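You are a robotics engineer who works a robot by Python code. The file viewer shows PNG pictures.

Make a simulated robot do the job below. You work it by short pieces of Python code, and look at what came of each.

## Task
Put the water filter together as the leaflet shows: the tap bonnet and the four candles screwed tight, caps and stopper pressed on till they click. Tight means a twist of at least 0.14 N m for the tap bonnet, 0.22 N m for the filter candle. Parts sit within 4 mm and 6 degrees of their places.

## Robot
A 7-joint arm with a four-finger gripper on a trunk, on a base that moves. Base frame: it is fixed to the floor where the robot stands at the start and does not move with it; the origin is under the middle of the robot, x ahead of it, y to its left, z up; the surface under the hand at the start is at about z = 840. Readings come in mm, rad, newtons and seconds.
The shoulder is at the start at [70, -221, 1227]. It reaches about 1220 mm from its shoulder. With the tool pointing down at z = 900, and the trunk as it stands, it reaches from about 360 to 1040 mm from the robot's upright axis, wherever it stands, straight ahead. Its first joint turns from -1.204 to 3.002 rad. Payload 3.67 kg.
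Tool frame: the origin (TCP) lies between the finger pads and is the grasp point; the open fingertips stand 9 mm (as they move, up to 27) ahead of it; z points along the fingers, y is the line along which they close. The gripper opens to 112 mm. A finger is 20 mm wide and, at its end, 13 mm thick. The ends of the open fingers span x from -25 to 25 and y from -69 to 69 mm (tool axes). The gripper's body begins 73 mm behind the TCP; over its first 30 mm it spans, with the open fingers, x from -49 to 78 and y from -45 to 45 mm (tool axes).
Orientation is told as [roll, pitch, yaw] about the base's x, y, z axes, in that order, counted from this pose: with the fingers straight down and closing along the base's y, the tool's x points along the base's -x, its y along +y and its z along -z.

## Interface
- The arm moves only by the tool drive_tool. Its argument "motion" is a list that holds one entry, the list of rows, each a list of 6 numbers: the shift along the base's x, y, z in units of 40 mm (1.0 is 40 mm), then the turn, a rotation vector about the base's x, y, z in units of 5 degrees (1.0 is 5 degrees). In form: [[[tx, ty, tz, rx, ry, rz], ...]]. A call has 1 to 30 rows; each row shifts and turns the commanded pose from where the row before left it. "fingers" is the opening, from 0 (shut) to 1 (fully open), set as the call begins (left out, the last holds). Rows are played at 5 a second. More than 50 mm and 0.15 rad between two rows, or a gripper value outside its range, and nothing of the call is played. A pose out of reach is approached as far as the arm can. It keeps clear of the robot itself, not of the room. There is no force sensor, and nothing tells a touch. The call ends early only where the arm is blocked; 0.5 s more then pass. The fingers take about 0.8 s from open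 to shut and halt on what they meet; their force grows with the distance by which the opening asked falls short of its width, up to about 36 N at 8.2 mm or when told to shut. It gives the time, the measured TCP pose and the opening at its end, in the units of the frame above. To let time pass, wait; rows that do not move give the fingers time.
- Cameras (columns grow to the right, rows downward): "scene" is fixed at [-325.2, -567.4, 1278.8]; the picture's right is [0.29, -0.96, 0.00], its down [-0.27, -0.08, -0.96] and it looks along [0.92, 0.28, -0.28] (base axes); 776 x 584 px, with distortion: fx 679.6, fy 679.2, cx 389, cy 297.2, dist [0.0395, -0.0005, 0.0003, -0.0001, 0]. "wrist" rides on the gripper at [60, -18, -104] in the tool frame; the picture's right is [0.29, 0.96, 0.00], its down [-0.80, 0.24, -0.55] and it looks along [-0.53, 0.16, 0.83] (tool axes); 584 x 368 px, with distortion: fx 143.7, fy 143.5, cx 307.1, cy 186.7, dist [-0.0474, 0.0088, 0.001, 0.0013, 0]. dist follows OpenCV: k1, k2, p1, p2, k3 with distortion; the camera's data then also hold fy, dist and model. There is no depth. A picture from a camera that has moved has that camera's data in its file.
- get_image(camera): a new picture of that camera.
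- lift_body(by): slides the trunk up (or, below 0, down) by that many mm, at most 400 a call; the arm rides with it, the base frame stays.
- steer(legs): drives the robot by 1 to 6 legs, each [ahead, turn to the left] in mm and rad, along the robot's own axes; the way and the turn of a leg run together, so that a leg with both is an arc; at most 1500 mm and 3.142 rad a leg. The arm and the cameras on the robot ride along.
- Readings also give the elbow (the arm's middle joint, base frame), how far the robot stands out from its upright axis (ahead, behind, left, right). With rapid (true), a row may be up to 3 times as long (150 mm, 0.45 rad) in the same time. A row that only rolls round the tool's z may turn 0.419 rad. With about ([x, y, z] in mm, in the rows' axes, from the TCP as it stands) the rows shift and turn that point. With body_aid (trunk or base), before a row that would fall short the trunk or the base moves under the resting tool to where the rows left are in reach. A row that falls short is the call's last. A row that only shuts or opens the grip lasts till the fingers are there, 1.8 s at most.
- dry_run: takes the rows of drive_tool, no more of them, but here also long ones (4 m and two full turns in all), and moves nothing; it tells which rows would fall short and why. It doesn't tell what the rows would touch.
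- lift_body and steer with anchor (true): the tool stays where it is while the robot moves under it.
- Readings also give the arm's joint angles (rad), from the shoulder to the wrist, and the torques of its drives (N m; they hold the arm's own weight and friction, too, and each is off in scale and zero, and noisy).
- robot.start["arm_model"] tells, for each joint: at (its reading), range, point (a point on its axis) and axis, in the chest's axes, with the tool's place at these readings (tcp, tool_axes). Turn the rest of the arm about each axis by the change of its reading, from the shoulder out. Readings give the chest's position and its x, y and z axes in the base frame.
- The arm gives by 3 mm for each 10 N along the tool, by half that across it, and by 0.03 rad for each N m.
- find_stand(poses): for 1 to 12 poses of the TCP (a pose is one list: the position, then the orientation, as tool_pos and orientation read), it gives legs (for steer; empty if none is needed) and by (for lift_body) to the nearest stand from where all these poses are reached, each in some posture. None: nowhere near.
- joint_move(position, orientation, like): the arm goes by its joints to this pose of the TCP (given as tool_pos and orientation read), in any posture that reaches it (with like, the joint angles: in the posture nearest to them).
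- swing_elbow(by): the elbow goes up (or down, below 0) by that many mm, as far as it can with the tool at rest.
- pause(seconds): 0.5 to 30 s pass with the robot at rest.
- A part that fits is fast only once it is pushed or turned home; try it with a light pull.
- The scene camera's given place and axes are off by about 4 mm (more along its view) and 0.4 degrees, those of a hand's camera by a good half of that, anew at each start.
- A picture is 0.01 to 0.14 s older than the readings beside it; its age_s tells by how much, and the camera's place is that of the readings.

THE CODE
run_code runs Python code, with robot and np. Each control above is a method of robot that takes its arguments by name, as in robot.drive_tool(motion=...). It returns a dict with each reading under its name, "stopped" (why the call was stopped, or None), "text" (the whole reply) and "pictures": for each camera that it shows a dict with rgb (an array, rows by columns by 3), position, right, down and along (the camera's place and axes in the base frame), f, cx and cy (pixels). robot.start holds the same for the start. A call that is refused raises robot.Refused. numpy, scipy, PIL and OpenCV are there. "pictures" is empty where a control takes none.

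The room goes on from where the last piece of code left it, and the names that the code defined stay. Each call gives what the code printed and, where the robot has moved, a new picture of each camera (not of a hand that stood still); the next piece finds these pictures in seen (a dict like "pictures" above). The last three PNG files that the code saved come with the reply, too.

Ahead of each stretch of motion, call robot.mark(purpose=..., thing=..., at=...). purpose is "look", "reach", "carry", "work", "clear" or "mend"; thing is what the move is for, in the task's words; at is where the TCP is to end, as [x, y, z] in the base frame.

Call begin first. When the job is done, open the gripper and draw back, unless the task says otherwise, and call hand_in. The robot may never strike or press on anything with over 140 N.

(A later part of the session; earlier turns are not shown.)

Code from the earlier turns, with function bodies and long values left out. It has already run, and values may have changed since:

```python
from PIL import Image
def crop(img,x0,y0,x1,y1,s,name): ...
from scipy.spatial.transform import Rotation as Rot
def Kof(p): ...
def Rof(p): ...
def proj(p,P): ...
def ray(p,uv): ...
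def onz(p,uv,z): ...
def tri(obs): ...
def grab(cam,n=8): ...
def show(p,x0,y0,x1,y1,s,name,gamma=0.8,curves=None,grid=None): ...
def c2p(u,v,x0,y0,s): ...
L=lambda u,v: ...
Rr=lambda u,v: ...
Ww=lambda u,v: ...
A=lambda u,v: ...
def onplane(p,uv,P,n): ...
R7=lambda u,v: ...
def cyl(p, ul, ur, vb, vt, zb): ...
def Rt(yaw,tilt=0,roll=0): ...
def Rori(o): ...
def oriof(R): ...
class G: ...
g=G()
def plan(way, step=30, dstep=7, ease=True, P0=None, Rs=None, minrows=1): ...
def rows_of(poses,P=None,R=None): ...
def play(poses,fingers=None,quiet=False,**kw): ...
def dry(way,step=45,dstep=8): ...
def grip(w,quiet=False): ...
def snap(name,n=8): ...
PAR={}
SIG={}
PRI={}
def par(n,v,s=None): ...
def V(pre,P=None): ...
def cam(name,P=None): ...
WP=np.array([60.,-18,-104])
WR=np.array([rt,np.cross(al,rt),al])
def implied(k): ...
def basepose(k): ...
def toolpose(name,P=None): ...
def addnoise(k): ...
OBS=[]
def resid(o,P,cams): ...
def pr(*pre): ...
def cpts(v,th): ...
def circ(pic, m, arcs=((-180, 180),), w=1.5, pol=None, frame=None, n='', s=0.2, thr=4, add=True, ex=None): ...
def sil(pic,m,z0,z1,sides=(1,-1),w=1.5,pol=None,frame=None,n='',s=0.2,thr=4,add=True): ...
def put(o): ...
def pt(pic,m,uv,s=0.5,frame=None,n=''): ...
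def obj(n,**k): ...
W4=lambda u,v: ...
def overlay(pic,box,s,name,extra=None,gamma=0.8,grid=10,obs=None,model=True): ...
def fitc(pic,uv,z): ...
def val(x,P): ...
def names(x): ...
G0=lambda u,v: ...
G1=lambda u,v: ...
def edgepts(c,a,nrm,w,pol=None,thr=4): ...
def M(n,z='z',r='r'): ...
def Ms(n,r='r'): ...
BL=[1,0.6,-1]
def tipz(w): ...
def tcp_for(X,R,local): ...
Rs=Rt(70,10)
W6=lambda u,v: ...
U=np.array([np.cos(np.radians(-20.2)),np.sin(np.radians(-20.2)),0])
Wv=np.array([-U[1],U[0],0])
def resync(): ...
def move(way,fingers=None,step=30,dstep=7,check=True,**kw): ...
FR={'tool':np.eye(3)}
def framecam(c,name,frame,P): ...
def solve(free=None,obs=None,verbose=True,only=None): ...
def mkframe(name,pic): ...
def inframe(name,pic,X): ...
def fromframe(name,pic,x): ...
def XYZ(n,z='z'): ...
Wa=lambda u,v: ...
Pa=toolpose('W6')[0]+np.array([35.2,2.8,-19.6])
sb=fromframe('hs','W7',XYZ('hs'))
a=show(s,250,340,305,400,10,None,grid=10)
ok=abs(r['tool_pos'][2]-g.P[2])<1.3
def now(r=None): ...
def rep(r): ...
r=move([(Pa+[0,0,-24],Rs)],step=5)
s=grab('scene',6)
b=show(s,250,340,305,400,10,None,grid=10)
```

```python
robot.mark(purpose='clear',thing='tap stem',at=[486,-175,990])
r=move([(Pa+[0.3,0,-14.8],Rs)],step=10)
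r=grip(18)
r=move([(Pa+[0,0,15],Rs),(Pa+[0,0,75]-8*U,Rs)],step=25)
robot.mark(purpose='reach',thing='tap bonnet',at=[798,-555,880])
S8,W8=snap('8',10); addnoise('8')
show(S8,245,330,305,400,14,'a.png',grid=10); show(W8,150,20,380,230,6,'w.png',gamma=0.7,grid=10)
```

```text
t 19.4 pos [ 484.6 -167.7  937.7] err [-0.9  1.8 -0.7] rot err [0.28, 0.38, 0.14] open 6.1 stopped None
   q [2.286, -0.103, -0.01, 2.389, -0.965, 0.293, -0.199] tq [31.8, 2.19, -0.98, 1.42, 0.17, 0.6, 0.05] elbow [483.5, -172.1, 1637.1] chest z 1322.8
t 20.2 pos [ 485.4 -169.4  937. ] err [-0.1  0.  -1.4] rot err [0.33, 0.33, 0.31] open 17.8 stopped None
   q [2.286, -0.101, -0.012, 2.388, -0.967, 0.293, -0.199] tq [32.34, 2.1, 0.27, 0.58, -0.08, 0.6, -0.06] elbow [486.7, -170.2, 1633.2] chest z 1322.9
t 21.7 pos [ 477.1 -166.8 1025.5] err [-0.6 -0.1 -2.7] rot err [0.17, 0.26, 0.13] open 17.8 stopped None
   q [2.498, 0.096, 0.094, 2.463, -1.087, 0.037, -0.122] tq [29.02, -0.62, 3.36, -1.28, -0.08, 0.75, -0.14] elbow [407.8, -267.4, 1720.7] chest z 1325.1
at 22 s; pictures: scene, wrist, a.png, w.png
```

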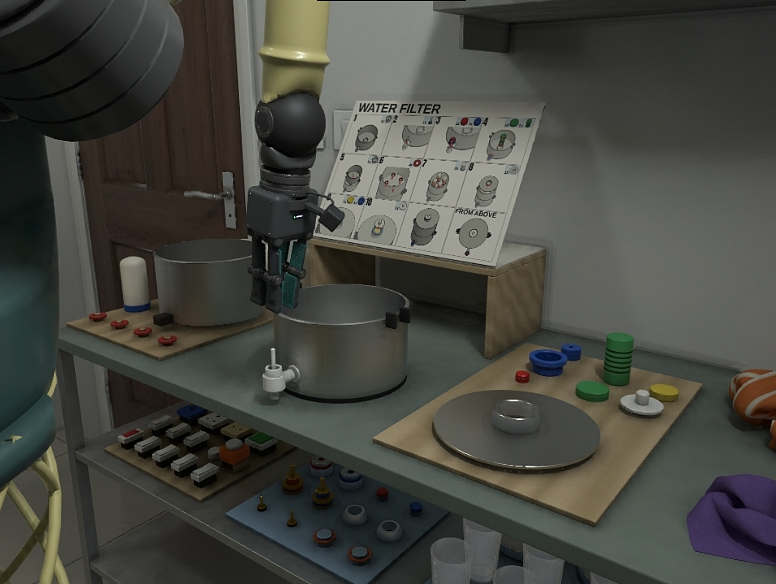

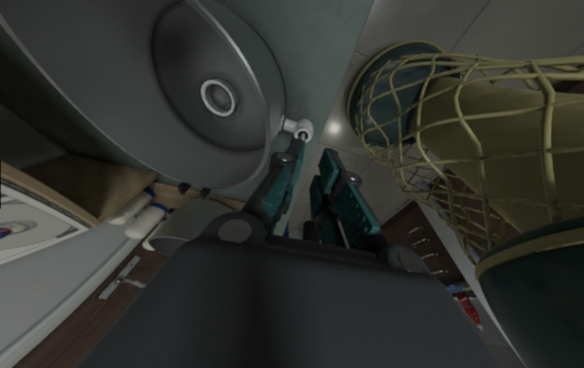

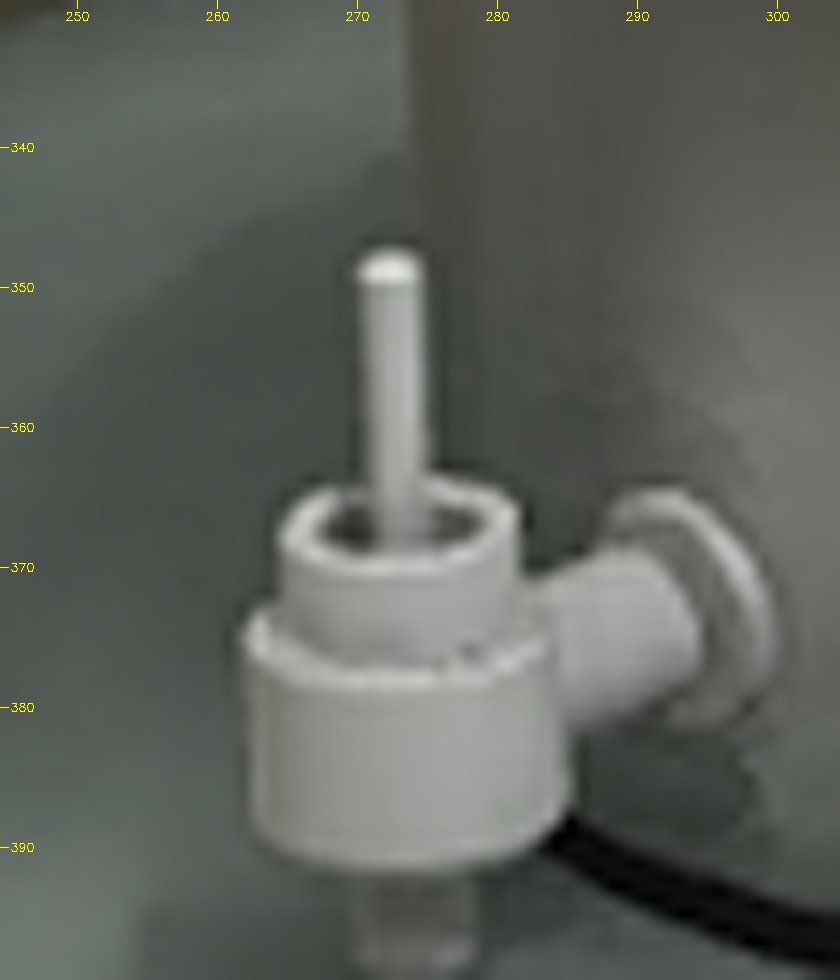

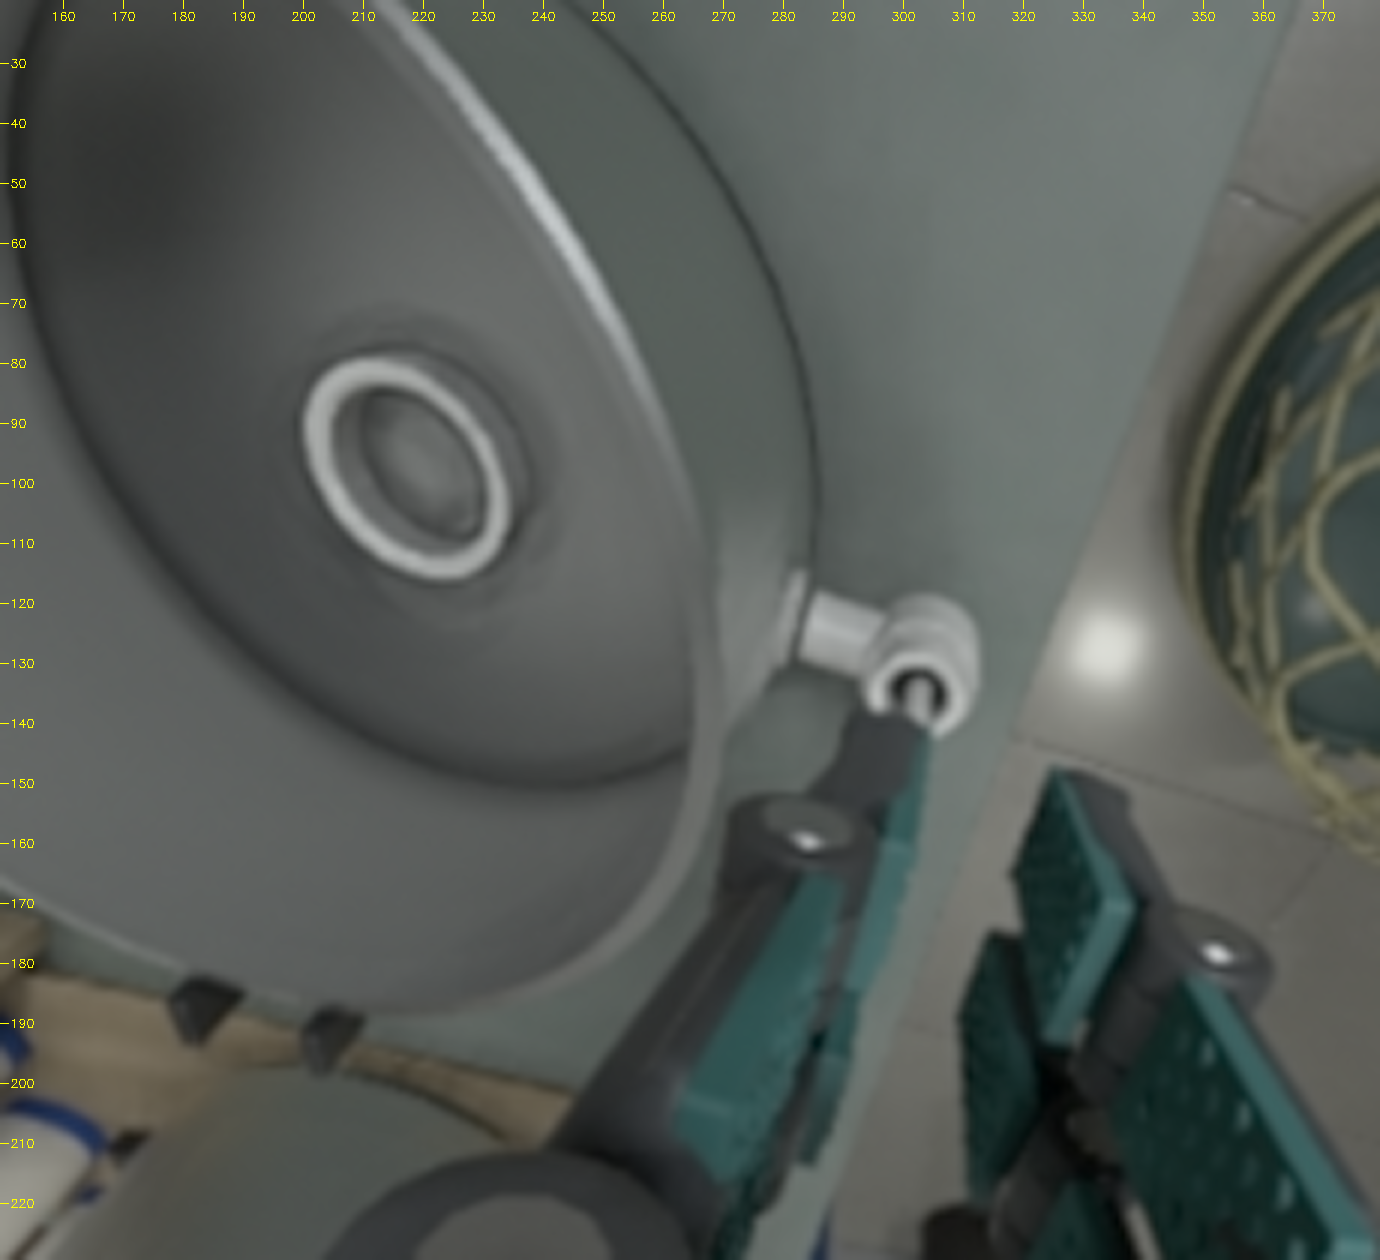

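```python
obj('pin',x=492,y=-151,z=927); par('pot.ro',106.5); par('pot.ri',102.5)
pt('S8','pin',c2p(391,264,245,330,14),0.4)
for it in range(2):
    sil('S8',['pin.x','pin.y','stem.r'],905,922,pol=-1,n='pinsil')
    for p in('W7','W8'):
        circ(p,M('sock'),[(80,280)],pol=-1,w=2); circ(p,M('sock',r='ri'),pol=1,w=2)
        circ(p,M('pot','zf','rf'),[(-35,40)],pol='valley',w=2.5,s=0.3)
    circ('W8',M('tap',r='ri'),[(-100,100)],pol=1,w=1.5,s=0.3); sil('W8',Ms('tap','rb'),872,886,pol=-1,sides=(1,),w=1.5)
    sil('S1',Ms('pot','rw'),860,930,pol=None,w=2,thr=2,sides=(1,),n='wallr'); sil('S1',Ms('pot','rw'),925,950,pol=None,w=2,thr=2,sides=(-1,),n='walll')
    solve(verbose=it==1,only='178')
pr('wp','wr','sp','sr','zb','pot','tap','sock','pin')
print(np.linalg.norm(XYZ('tap')[:2]-XYZ('pot')[:2]))
c=cam('W8'); ex=[(proj(c,cpts([PAR['pot.x'],PAR['pot.y'],PAR['pot.z'],rr],np.linspace(0,6.283,200))),col) for rr,col in((102,(255,0,0)),(107,(255,255,0)))]
overlay('W8',(150,20,330,200),7,'b.png',extra=ex)
c=cam('W7'); ex=[(proj(c,cpts([PAR['pot.x'],PAR['pot.y'],PAR['pot.z'],rr],np.linspace(0,6.283,200))),col) for rr,col in((102,(255,0,0)),(107,(255,255,0)))]
overlay('W7',(150,20,370,240),6,'a.png',extra=ex)
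```

```text
W1:bc1 0.27; W1:bc3 0.05; W1:bon 0.27; W1:stem 0.25; W1:st1 0.01; S1:kp 0.38; S1:km 0.52; S1:led 0.21; W1:km 0.18; W1:p1 0.37; W1:p2 1.29; W1:p3 0.23; W1:p4 0.84; W1:p5 0.30; W1:p6 0.59; W1:p7 0.37; S1:p1 0.55; S1:p8 0.28; W1:pot.r 0.36; W1:gcap.r 0.34; W1:cart.r 0.16; W1:silcart.r 0.46; W1:cup.r 0.11; W1:cup.ri 0.21; W1:red.r 0.37; S7:silstem.rb 0.10; S7:hsb 0.95; S8:pin 0.07; S8:pinsil 0.20; W7:sock.r 0.47; W7:sock.ri 0.14; W7:pot.rf 0.08; W8:sock.r 0.35; W8:sock.ri 0.12; W8:pot.rf 0.12; W8:tap.ri 0.13; S1:wallr 0.41; S1:walll 0.71
wp0=0.94±0.35  wp1=-0.15±0.26  wp2=1.62±0.63
wr0=-0.0006±0.0012  wr1=-0.0055±0.0016  wr2=-0.0029±0.0012
sp0=-4.25±1.04  sp1=-2.01±1.52  sp2=2.56±1.29
sr0=-0.0061±0.0009  sr1=0.0082±0.0010  sr2=-0.0019±0.0014
zb=847.28±0.74
pot.x=627.27±0.48  pot.y=-204.15±0.43  pot.z=963.00±0.69  pot.r=104.52±0.31  pot.rw=105.91±0.19  pot.rf=105.82±0.46  pot.zf=841.24±0.76  pot.ro=106.50±0.00  pot.ri=102.50±0.00
tap.x=491.73±0.35  tap.y=-151.09±0.44  tap.z=900.26±0.73  tap.r=12.00±0.11  tap.rm=10.10±0.11  tap.rb=16.27±0.21  tap.ri=8.26±0.12  tap.rm2=10.00±0.00  tap.ro=12.00±0.00
sock.x=626.20±0.58  sock.y=-204.28±0.44  sock.z=865.69±0.95  sock.r=26.82±0.14  sock.ri=20.75±0.10  sock.rm=23.56±0.34
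pin.x=571.47±154.01  pin.y=-110.78±77.88  pin.z=895.04±66.03
145.55260126013258
at 22 s; pictures: b.png, a.png
```

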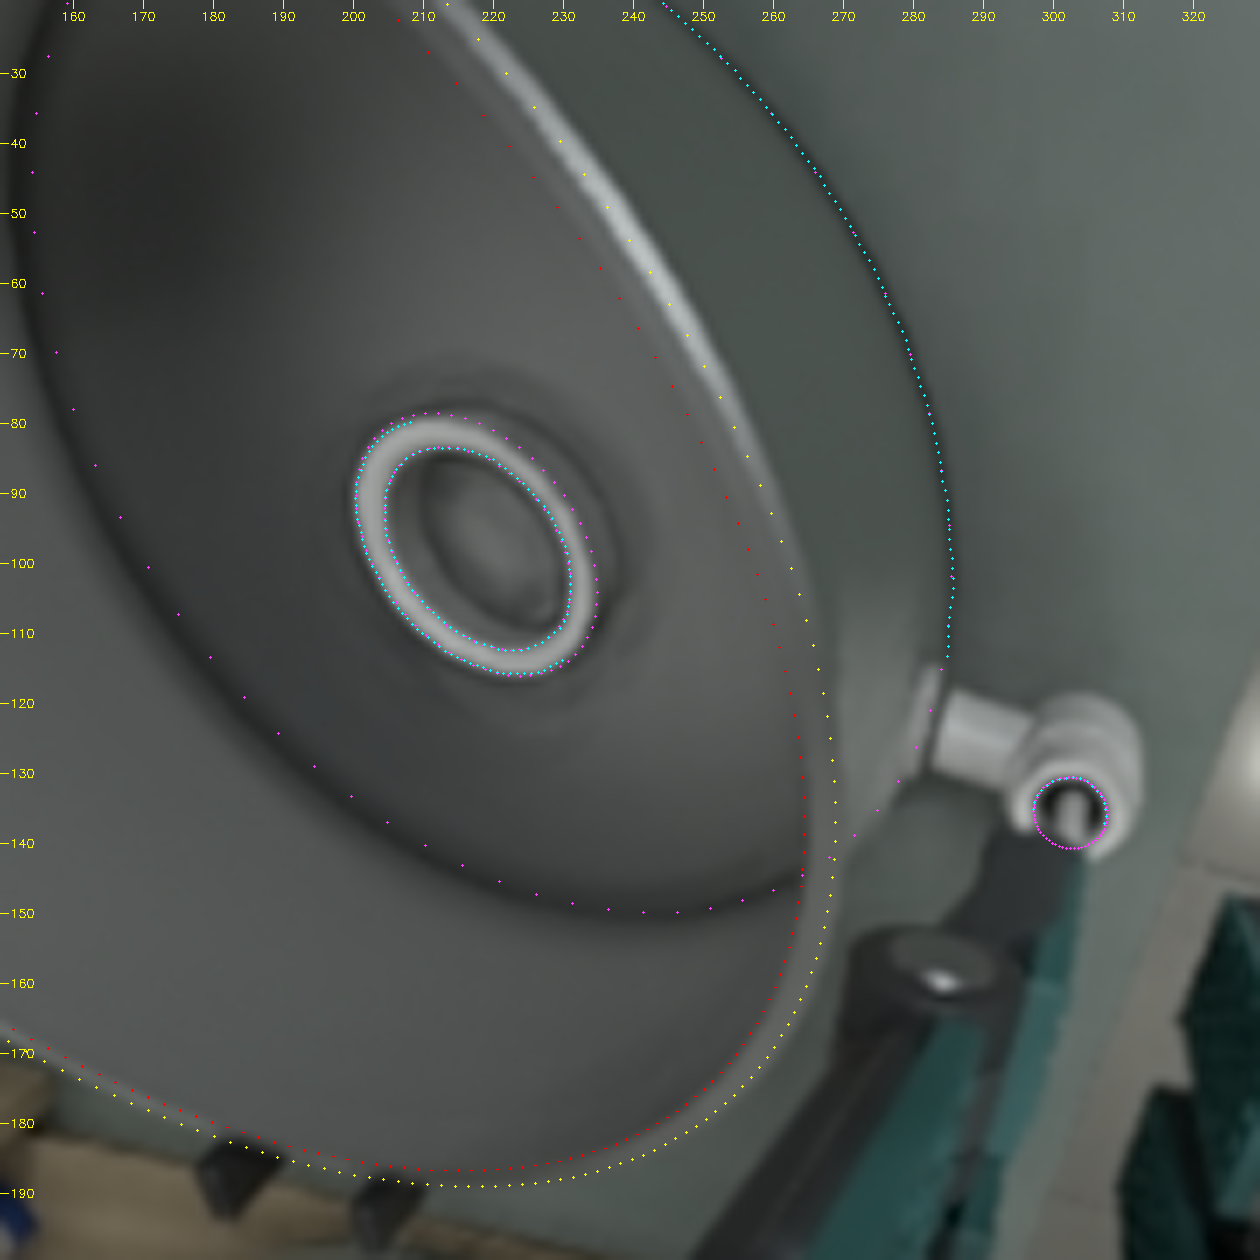

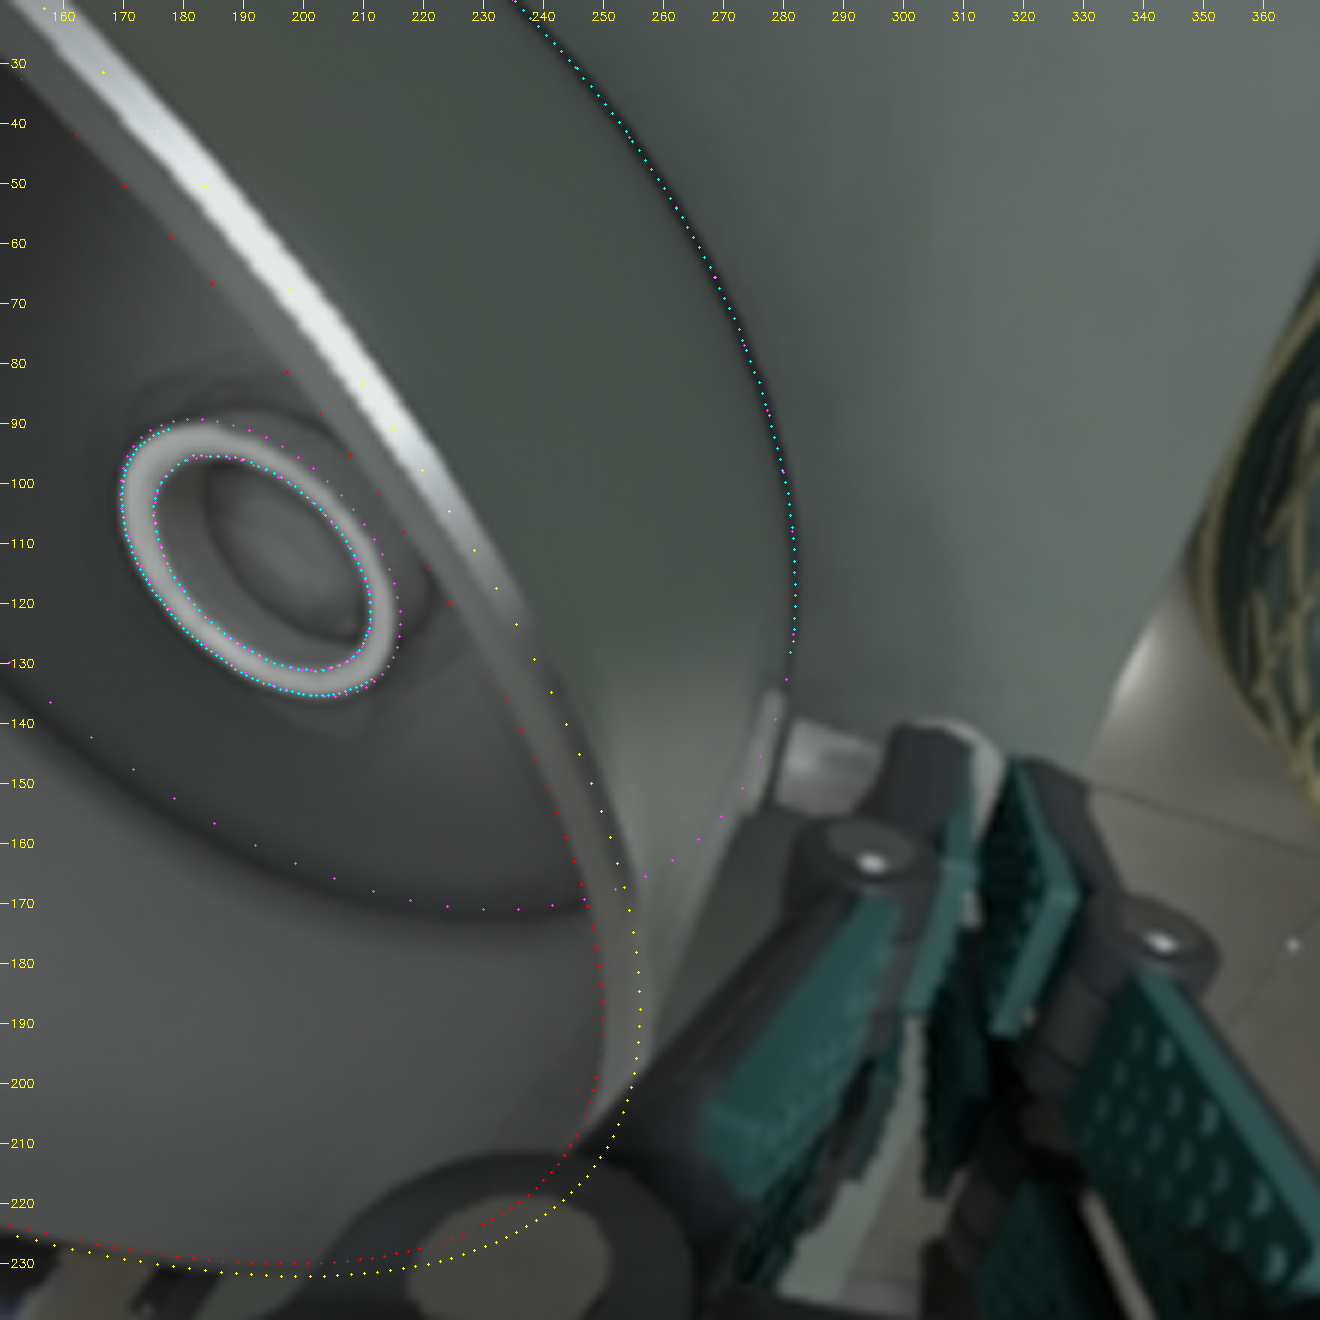

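```python
OBS[:]=[o for o in OBS if 'pin.x' not in names(o['m'])]
print('pin top',onplane(cam('S8'),[c2p(391,264,245,330,14)],XYZ('tap'),np.array([.89,.45,0])))
Rb=Rt(70,8); loc_b=np.array([-16,0,tipz(33)])
Pb=tcp_for([PAR['bon.x'],PAR['bon.y'],PAR['zb']+8.5],Rb,loc_b); print(Pb, (Pb+Rb@[24.5,0,27])[2])
robot.mark(purpose='reach',thing='tap bonnet',at=list(map(float,Pb)))
r=move([([600,-400,1030],Rb),([750,-555,975],Rb),(Pb+[0,0,40],Rb),(Pb+[0,0,12],Rb)],fingers=48,step=35)
S9,W9=snap('9',10); addnoise('9')
for it in range(2):
    circ('W9',M('bon'),[(-180,180)],pol=BL,s=0.4,w=2); circ('W9',M('bon',r='rh'),pol=1,w=2)
    solve(verbose=it==1,only='9')
pr('bon'); T,R=toolpose('W9'); print(R.T@(XYZ('bon')-T), T-g.P)
overlay('W9',(250,100,370,220),8,'b.png'); show(S9,520,290,620,380,10,'a.png',grid=10)
```

```text
pin top [[ 491.9 -151.4  929.2]]
[ 791.3 -574.3  880.3] 850.1392428457295
t 26.3 pos [ 791.7 -575.2  890.1] err [ 0.4 -0.9 -2.2] rot err [0.28, 0.21, 0.42] open 48.0 stopped None
   q [1.93, 0.85, 0.398, 1.314, -0.78, -0.784, -1.281] tq [40.72, -11.56, 10.25, -6.55, 0.08, 0.61, -0.02] elbow [415.3, -603.9, 1419.3] chest z 1326.7
W9:bon.r 0.33; W9:bon.rh 0.16
bon.x=798.03±0.39  bon.y=-555.86±0.41  bon.z=865.76±0.87  bon.r=16.40±0.10  bon.rh=3.85±0.05
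[-16.6   0.5  27. ] [ 0.4 -0.9 -2.2]
at 26 s; pictures: scene, wrist, b.png, a.png
```

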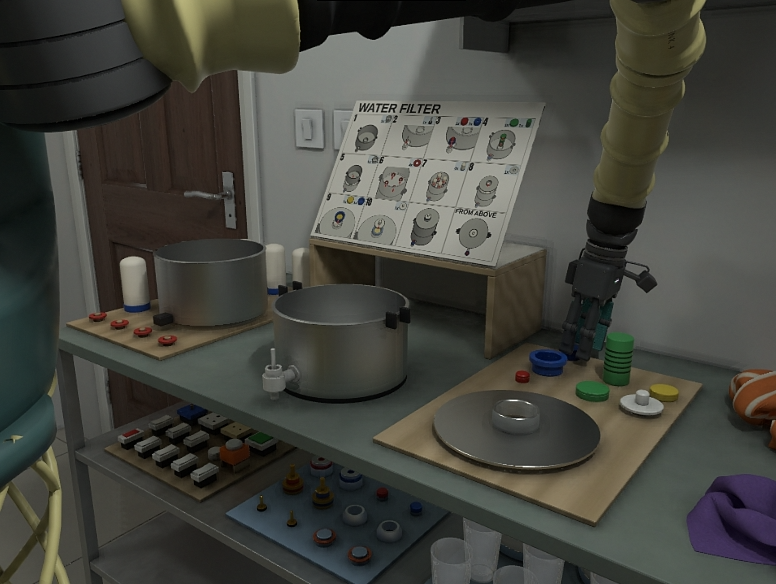

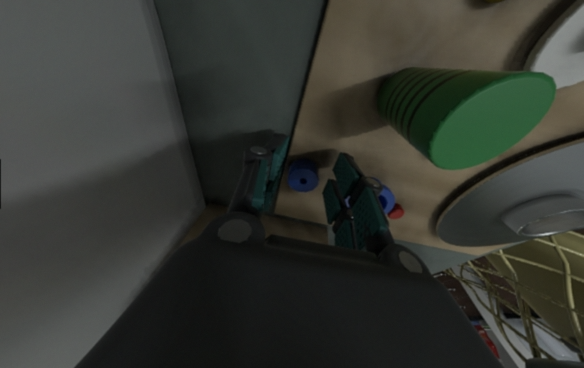

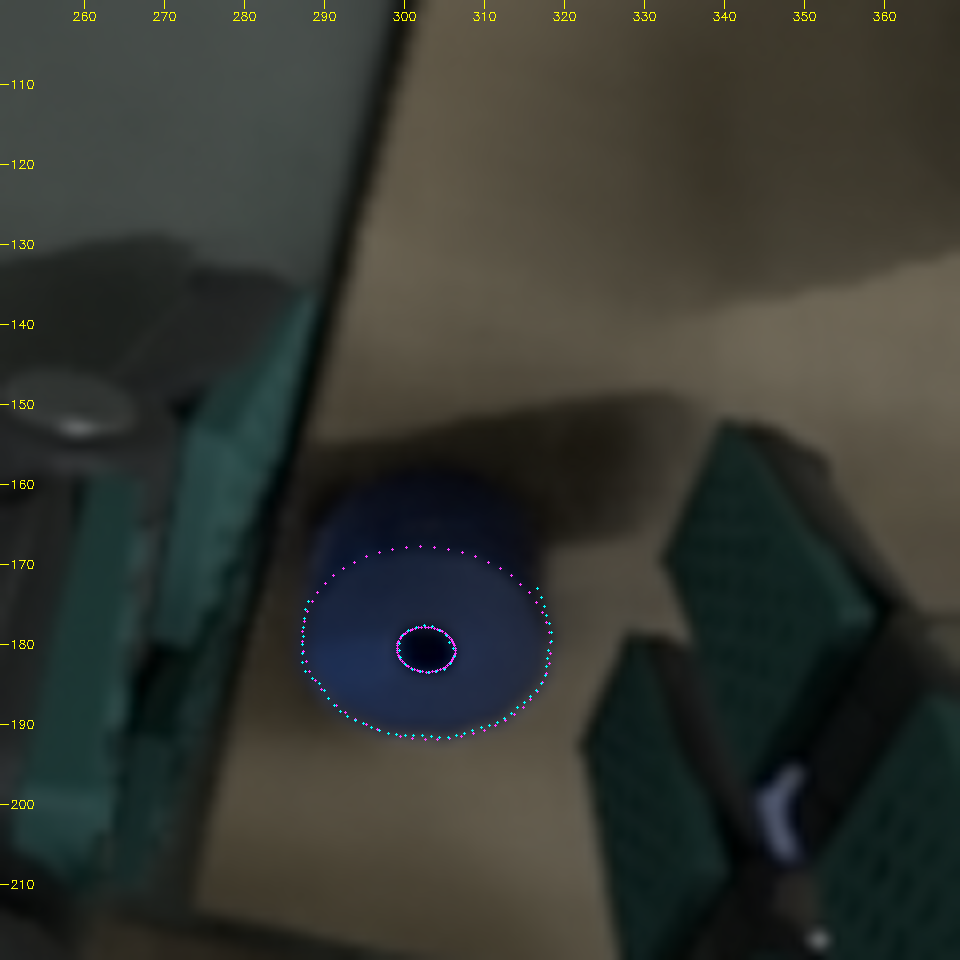

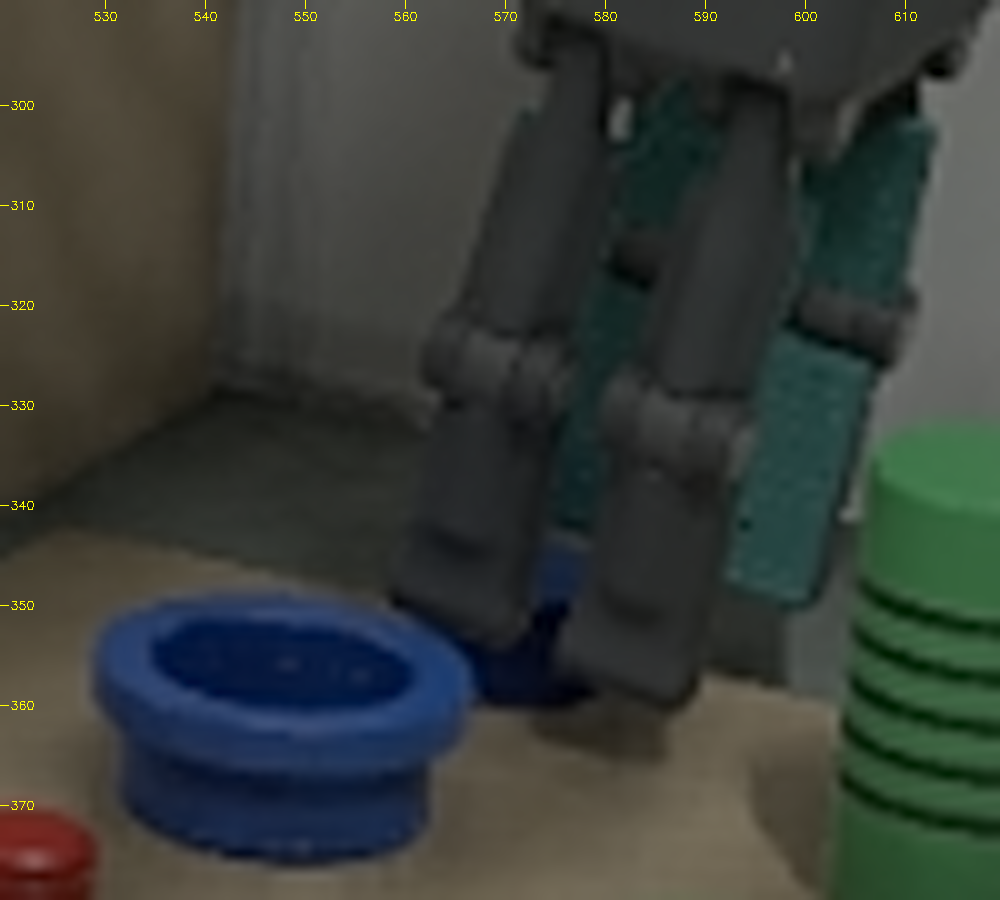

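```python
def rel(d,R=None,**kw): return move([(g.P+np.array(d,float),g.R if R is None else R)],**kw)
r=rel([-0.5,0.2,-9.8],step=10)
r=grip(20)
Sa,Wa_=snap('a',8); addnoise('a')
mkframe('hb','Wa'); x=inframe('hb','Wa',XYZ('bon')); obj('hb',x=x[0],y=x[1],z=x[2]); PRI['hb.z']=x[2]; SIG['hb.z']=0.5
for it in range(2):
    circ('Wa',['hb.x','hb.y','hb.z','bon.rh'],pol=1,w=2,frame='hb'); solve(free=['hb.x','hb.y','hb.z'],obs=[o for o in OBS if o['pic']=='Wa'],verbose=False)
print(x,XYZ('hb'),FR['hb']@XYZ('hb'))
overlay('Wa',(260,130,360,230),8,'b.png')
```

```text
t 26.9 pos [ 792.3 -574.1  879.7] err [ 1.4 -0.1 -2.8] rot err [0.24, 0.32, 0.46] open 48.0 stopped None
   q [1.913, 0.845, 0.401, 1.307, -0.775, -0.773, -1.286] tq [40.66, -10.21, 11.2, -6.51, 0.26, 0.54, 0.1] elbow [417.3, -601.1, 1415.1] chest z 1326.7
t 27.5 pos [ 791.3 -574.7  880.5] err [ 0.5 -0.6 -2. ] rot err [0.37, 0.3, 0.47] open 34.0 stopped None
   q [1.915, 0.848, 0.401, 1.309, -0.775, -0.773, -1.286] tq [38.63, -10.39, 11.07, -6.7, 0.07, 0.45, -0.02] elbow [416.5, -600.1, 1416.6] chest z 1326.7
[  6.7  18.8 -14.7] [  6.2  18.3 -14.7] [-17.    0.1  17.3]
at 28 s; pictures: scene, wrist, b.png
```

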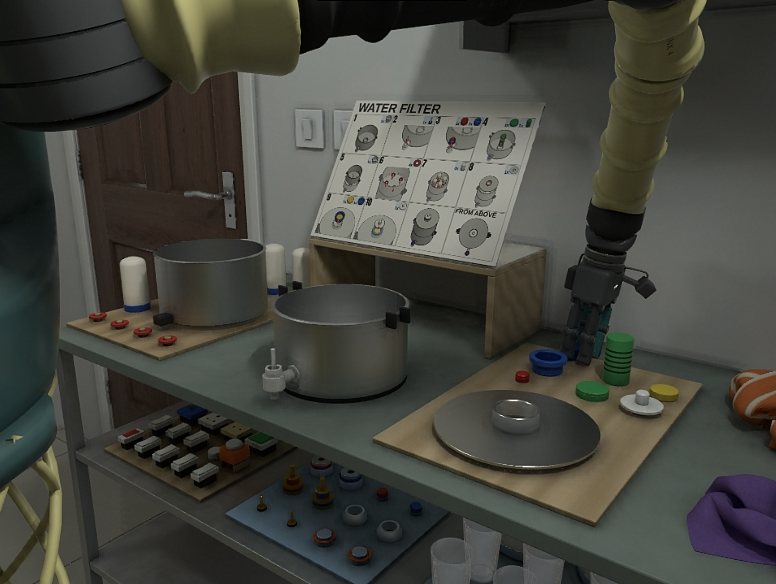

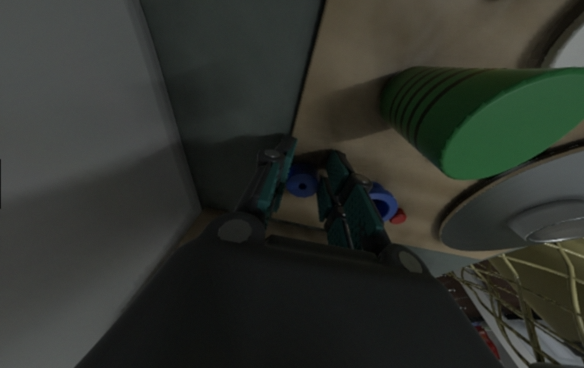

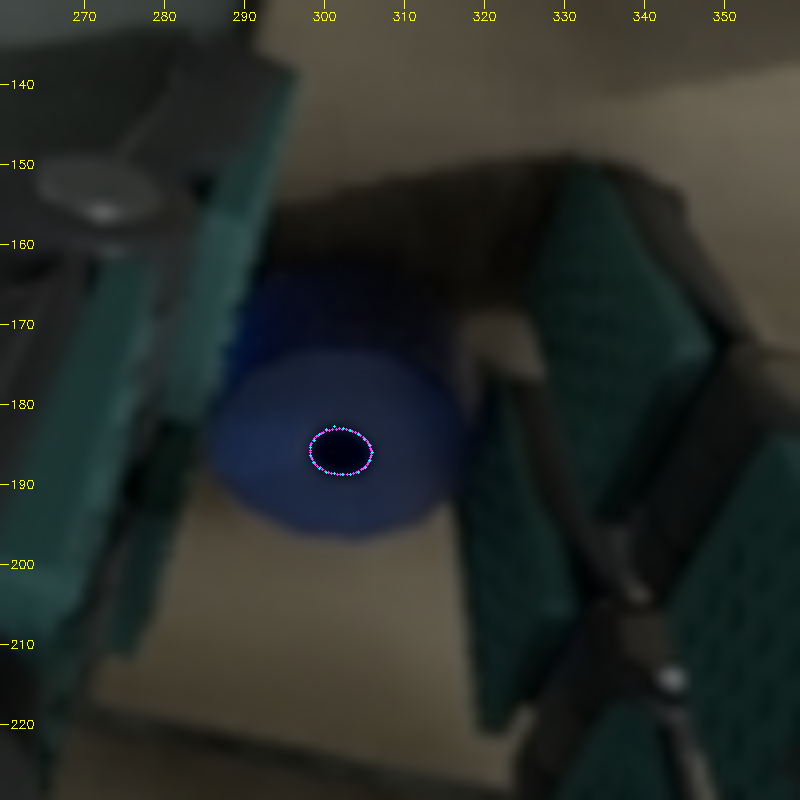

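```python
def Rz(d): return Rot.from_euler('z',d,degrees=True).as_matrix()
hb_t=FR['hb']@XYZ('hb'); HB=18.6
tapxy=XYZ('tap')*[1,1,0]
Rb_true=toolpose('Wa')[1]
def bon_pose(yaw,zbot,off=(0,0,0)):
    R=Rt(yaw,8); return tapxy+[0,0,zbot+HB]-R@hb_t+np.array(off,float),R
P1,R1=bon_pose(40,950)
robot.mark(purpose='carry',thing='tap bonnet',at=list(map(float,bon_pose(40,900)[0])))
r=move([(g.P+[0,0,35],Rb),([745,-545,985],Rb),([600,-380,1035],Rt(55,8)),(P1-22*U-25*Wv+[0,0,45],R1),(P1-6*U+[0,0,15],R1),(P1+[0,0,2],R1)],step=35)
Sb,Wb=snap('b',10); addnoise('b')
show(Sb,235,300,315,400,10,'a.png',grid=10); show(Wb,240,100,380,230,8,'w.png',gamma=0.7,grid=10)
```

```text
Traceback (most recent call last):
  File "code26", line 10, in <module>
    r=move([(g.P+[0,0,35],Rb),([745,-545,985],Rb),([600,-380,1035],Rt(55,8)),(P1-22*U-25*Wv+[0,0,45],R1),(P1-6*U+[0,0,15],R1),(P1+[0,0,2],R1)],step=35)
  File "code15", line 11, in move
    if 'every row is in reach' not in t: raise RuntimeError(t)
                                         ^^^^^^^^^^^^^^^^^^^^^
RuntimeError: would fall short: row 17, 18 (row 17: joint 4 at its end (1 is at the shoulder); short by 5.0 mm and 0.0 rad; another posture of the arm reaches the last pose; with body_aid the robot looks for a place from which the rows are in reach)
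at 28 s; pictures: scene, wrist
```

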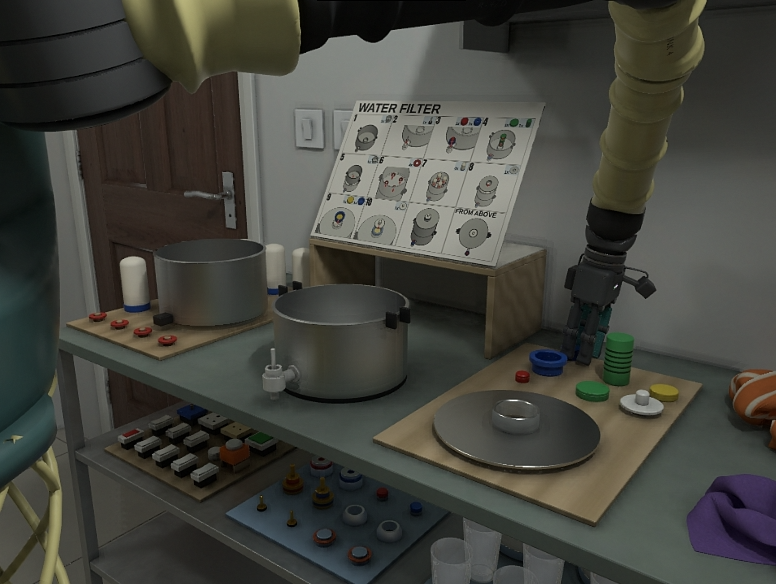

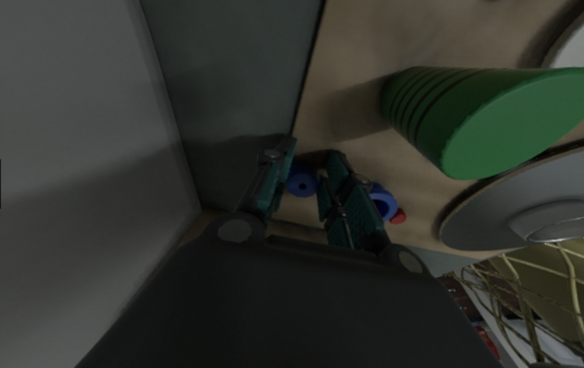

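```python
way=[(g.P+[0,0,35],Rb),([745,-545,985],Rb),([600,-380,1035],Rt(58,8)),(P1-2*U-18*Wv+[0,0,42],Rt(46,8)),(P1-4*U+[0,0,15],R1),(P1+[0,0,2],R1)]
dry(way+[bon_pose(y,z) for y,z in((40,900),(0,897),(-40,894),(-85,888))])
r=move(way,step=35)
Sb,Wb=snap('b',10); addnoise('b')
show(Sb,235,300,315,400,10,'a.png',grid=10); show(Wb,240,100,380,230,8,'w.png',gamma=0.7,grid=10)
```

```text
every row is in reach
t 32.6 pos [ 477.5 -163.8  983.3] err [ 0.4 -0.2 -2. ] rot err [0.19, 0.18, 0.31] open 34.0 stopped None
   q [2.405, -0.131, 0.04, 2.461, -0.71, 0.232, 0.124] tq [31.2, 4.33, -0.51, 0.8, 0.01, 0.59, 0.04] elbow [444.1, -150.1, 1684.1] chest z 1328.8
at 33 s; pictures: scene, wrist, a.png, w.png
```

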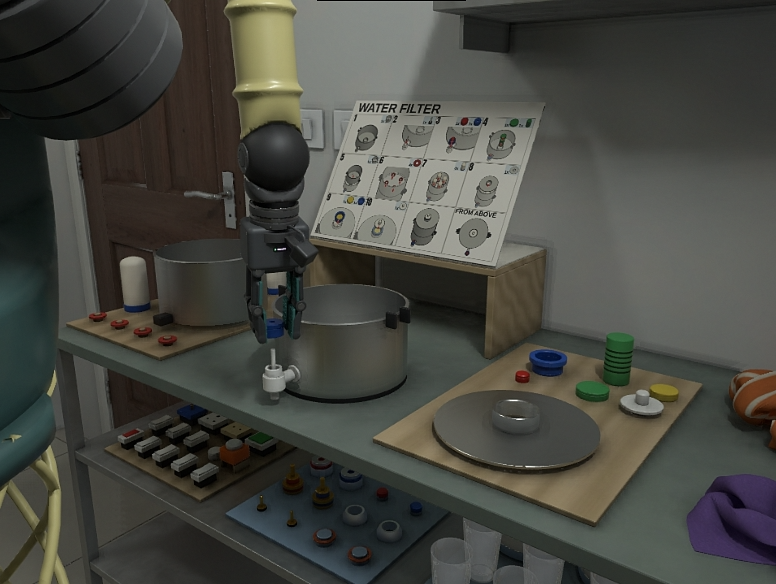

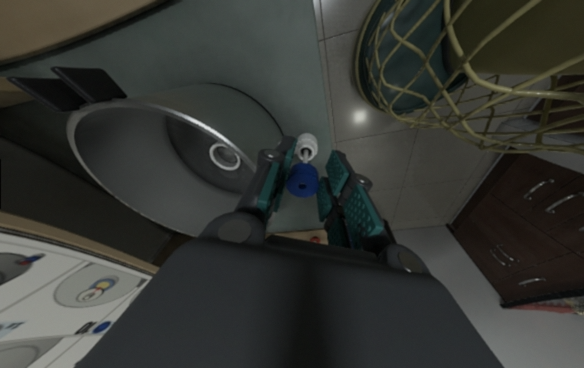

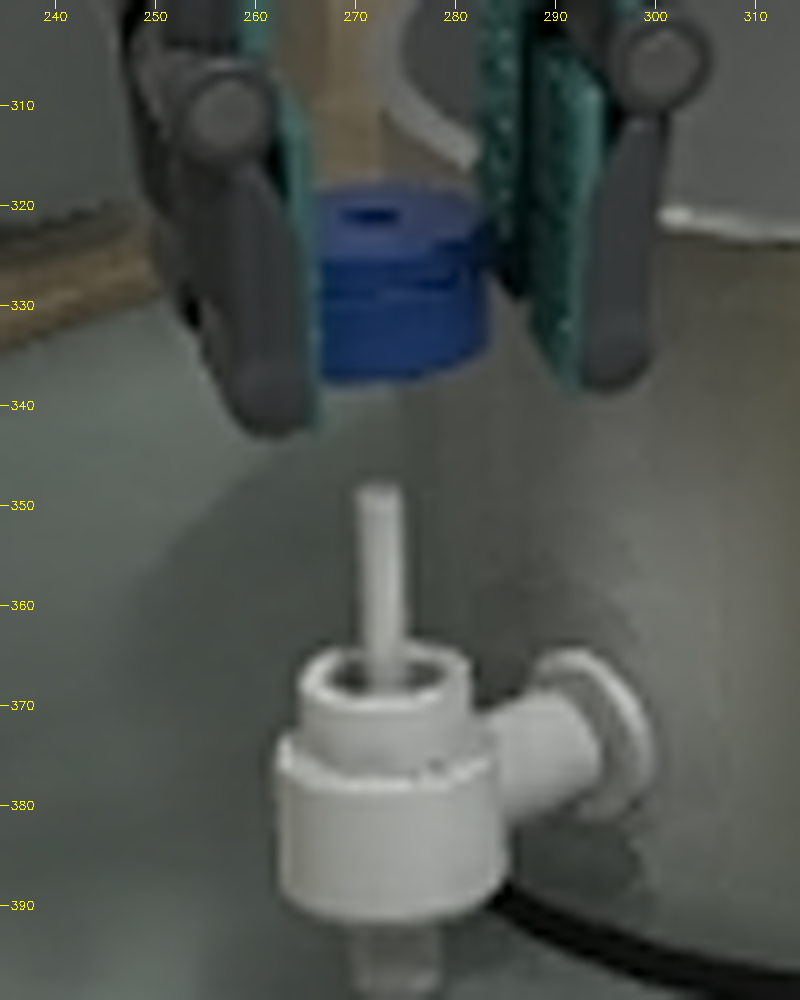

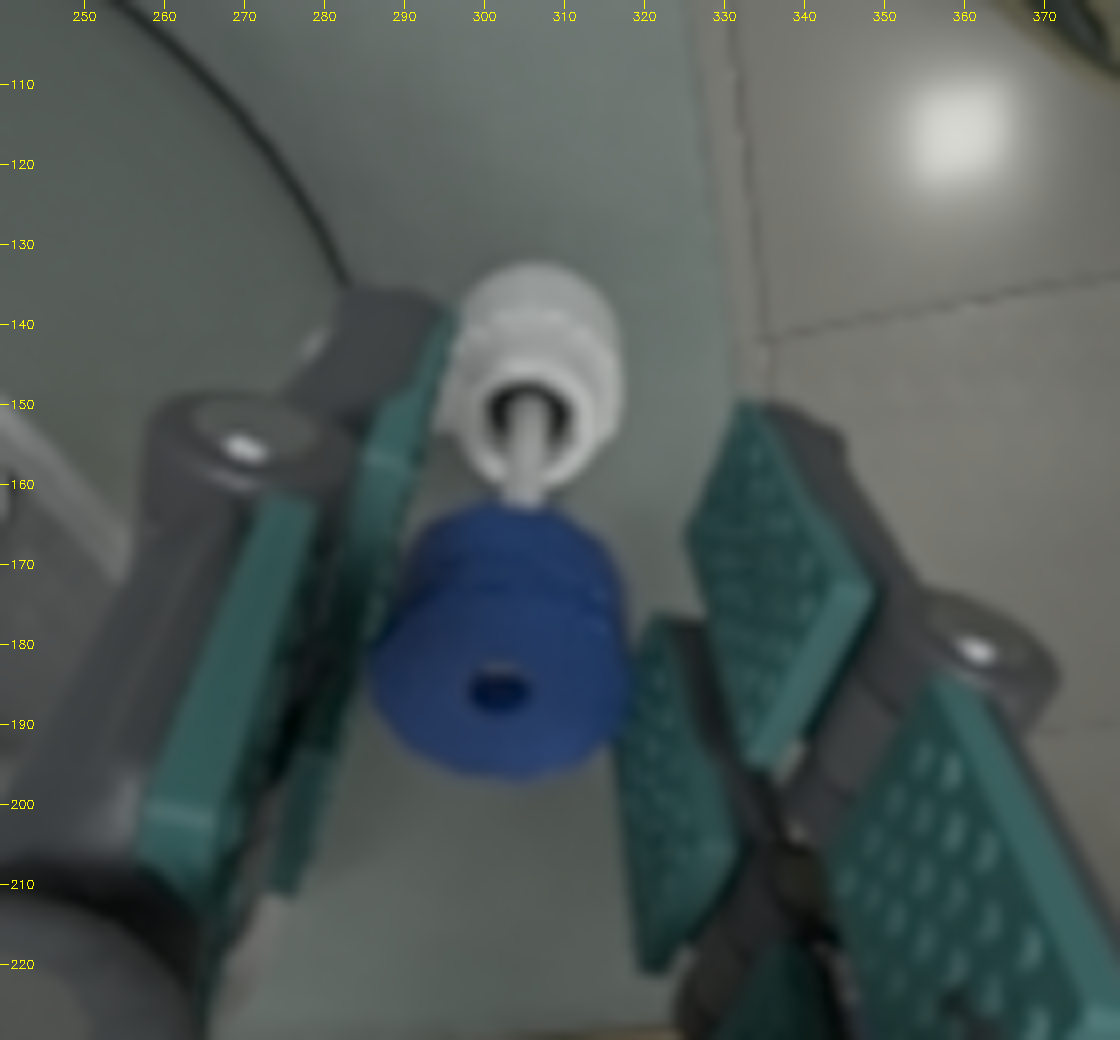

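```python
par('pin.x',PAR['tap.x'],1.0); par('pin.y',PAR['tap.y'],1.0); par('pin.z',929)
for it in range(2):
    circ('Wb',M('tap',r='ri'),[(-100,100)],pol=1,w=1.5,s=0.25); circ('Wb',M('tap',r='r'),[(100,150),(210,250)],pol=-1,w=1.5,s=0.25); sil('Wb',Ms('tap','rb'),872,886,pol=-1,sides=(-1,),w=1.5)
    sil('Wb',['pin.x','pin.y','stem.r'],905,915,pol=-1,n='pinsil',s=0.4); sil('Sb',['pin.x','pin.y','stem.r'],905,925,pol=-1,n='pinsil')
    circ('Wb',['hb.x','hb.y','hb.z','bon.r'],[(110,250)],pol=BL,w=1.5,frame='hb',s=0.4,n='hbr')
    circ('Sb',['hb.x','hb.y','hb.z','bon.rh'],pol=1,w=1.5,frame='hb',s=0.3,n='hbh')
    circ('Wb',M('sock'),[(90,270)],pol=-1,w=2); circ('Wb',M('sock',r='ri'),[(90,270)],pol=1,w=2); circ('Wb',M('pot','zf','rf'),[(-35,30)],pol='valley',w=2.5,s=0.3)
    solve(verbose=it==1,only='ab')
pr('wp','wr','tap','pin','hb','sock','pot')
X=fromframe('hb','Wb',XYZ('hb')); print('bonnet top',X,'off to tap',XYZ('tap')-X,'tool err',toolpose('Wb')[0]-g.P, 'axis',toolpose('Wb')[1]@FR['hb']@[0,0,100])
overlay('Wb',(270,125,340,205),12,'b.png'); overlay('Sb',(250,310,300,395),12,'a.png')
```

```text
Wa:bon.rh 0.11; Wb:tap.ri 0.41; Wb:tap.r 0.11; Wb:siltap.rb 0.26; Wb:pinsil 0.36; Sb:pinsil 0.34; Wb:hbr 0.23; Sb:hbh 0.87; Wb:sock.r 0.23; Wb:sock.ri 0.21; Wb:pot.rf 0.27
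wp0=1.08±0.33  wp1=-0.21±0.25  wp2=1.05±0.51
wr0=-0.0009±0.0012  wr1=-0.0061±0.0015  wr2=-0.0027±0.0011
tap.x=491.77±0.31  tap.y=-151.14±0.36  tap.z=900.76±0.53  tap.r=12.01±0.09  tap.rm=10.11±0.10  tap.rb=16.06±0.15  tap.ri=8.25±0.10  tap.rm2=10.00±0.00  tap.ro=12.00±0.00
pin.x=491.33±0.61  pin.y=-151.64±0.47  pin.z=929.00±66.03
hb.x=6.35±0.21  hb.y=18.99±0.43  hb.z=-15.12±0.42
sock.x=626.26±0.54  sock.y=-204.33±0.39  sock.z=866.05±0.84  sock.r=26.83±0.13  sock.ri=20.72±0.10  sock.rm=23.58±0.34
pot.x=627.29±0.46  pot.y=-204.27±0.36  pot.z=963.57±0.50  pot.r=104.56±0.30  pot.rw=105.91±0.18  pot.rf=105.80±0.44  pot.zf=841.81±0.56  pot.ro=106.50±0.00  pot.ri=102.50±0.00
bonnet top [ 492.4 -150.7  968.5] off to tap [ -0.6  -0.5 -67.7] tool err [ 0.3 -0.3 -1.7] axis [  0.1   0.5 100. ]
at 33 s; pictures: b.png, a.png
```

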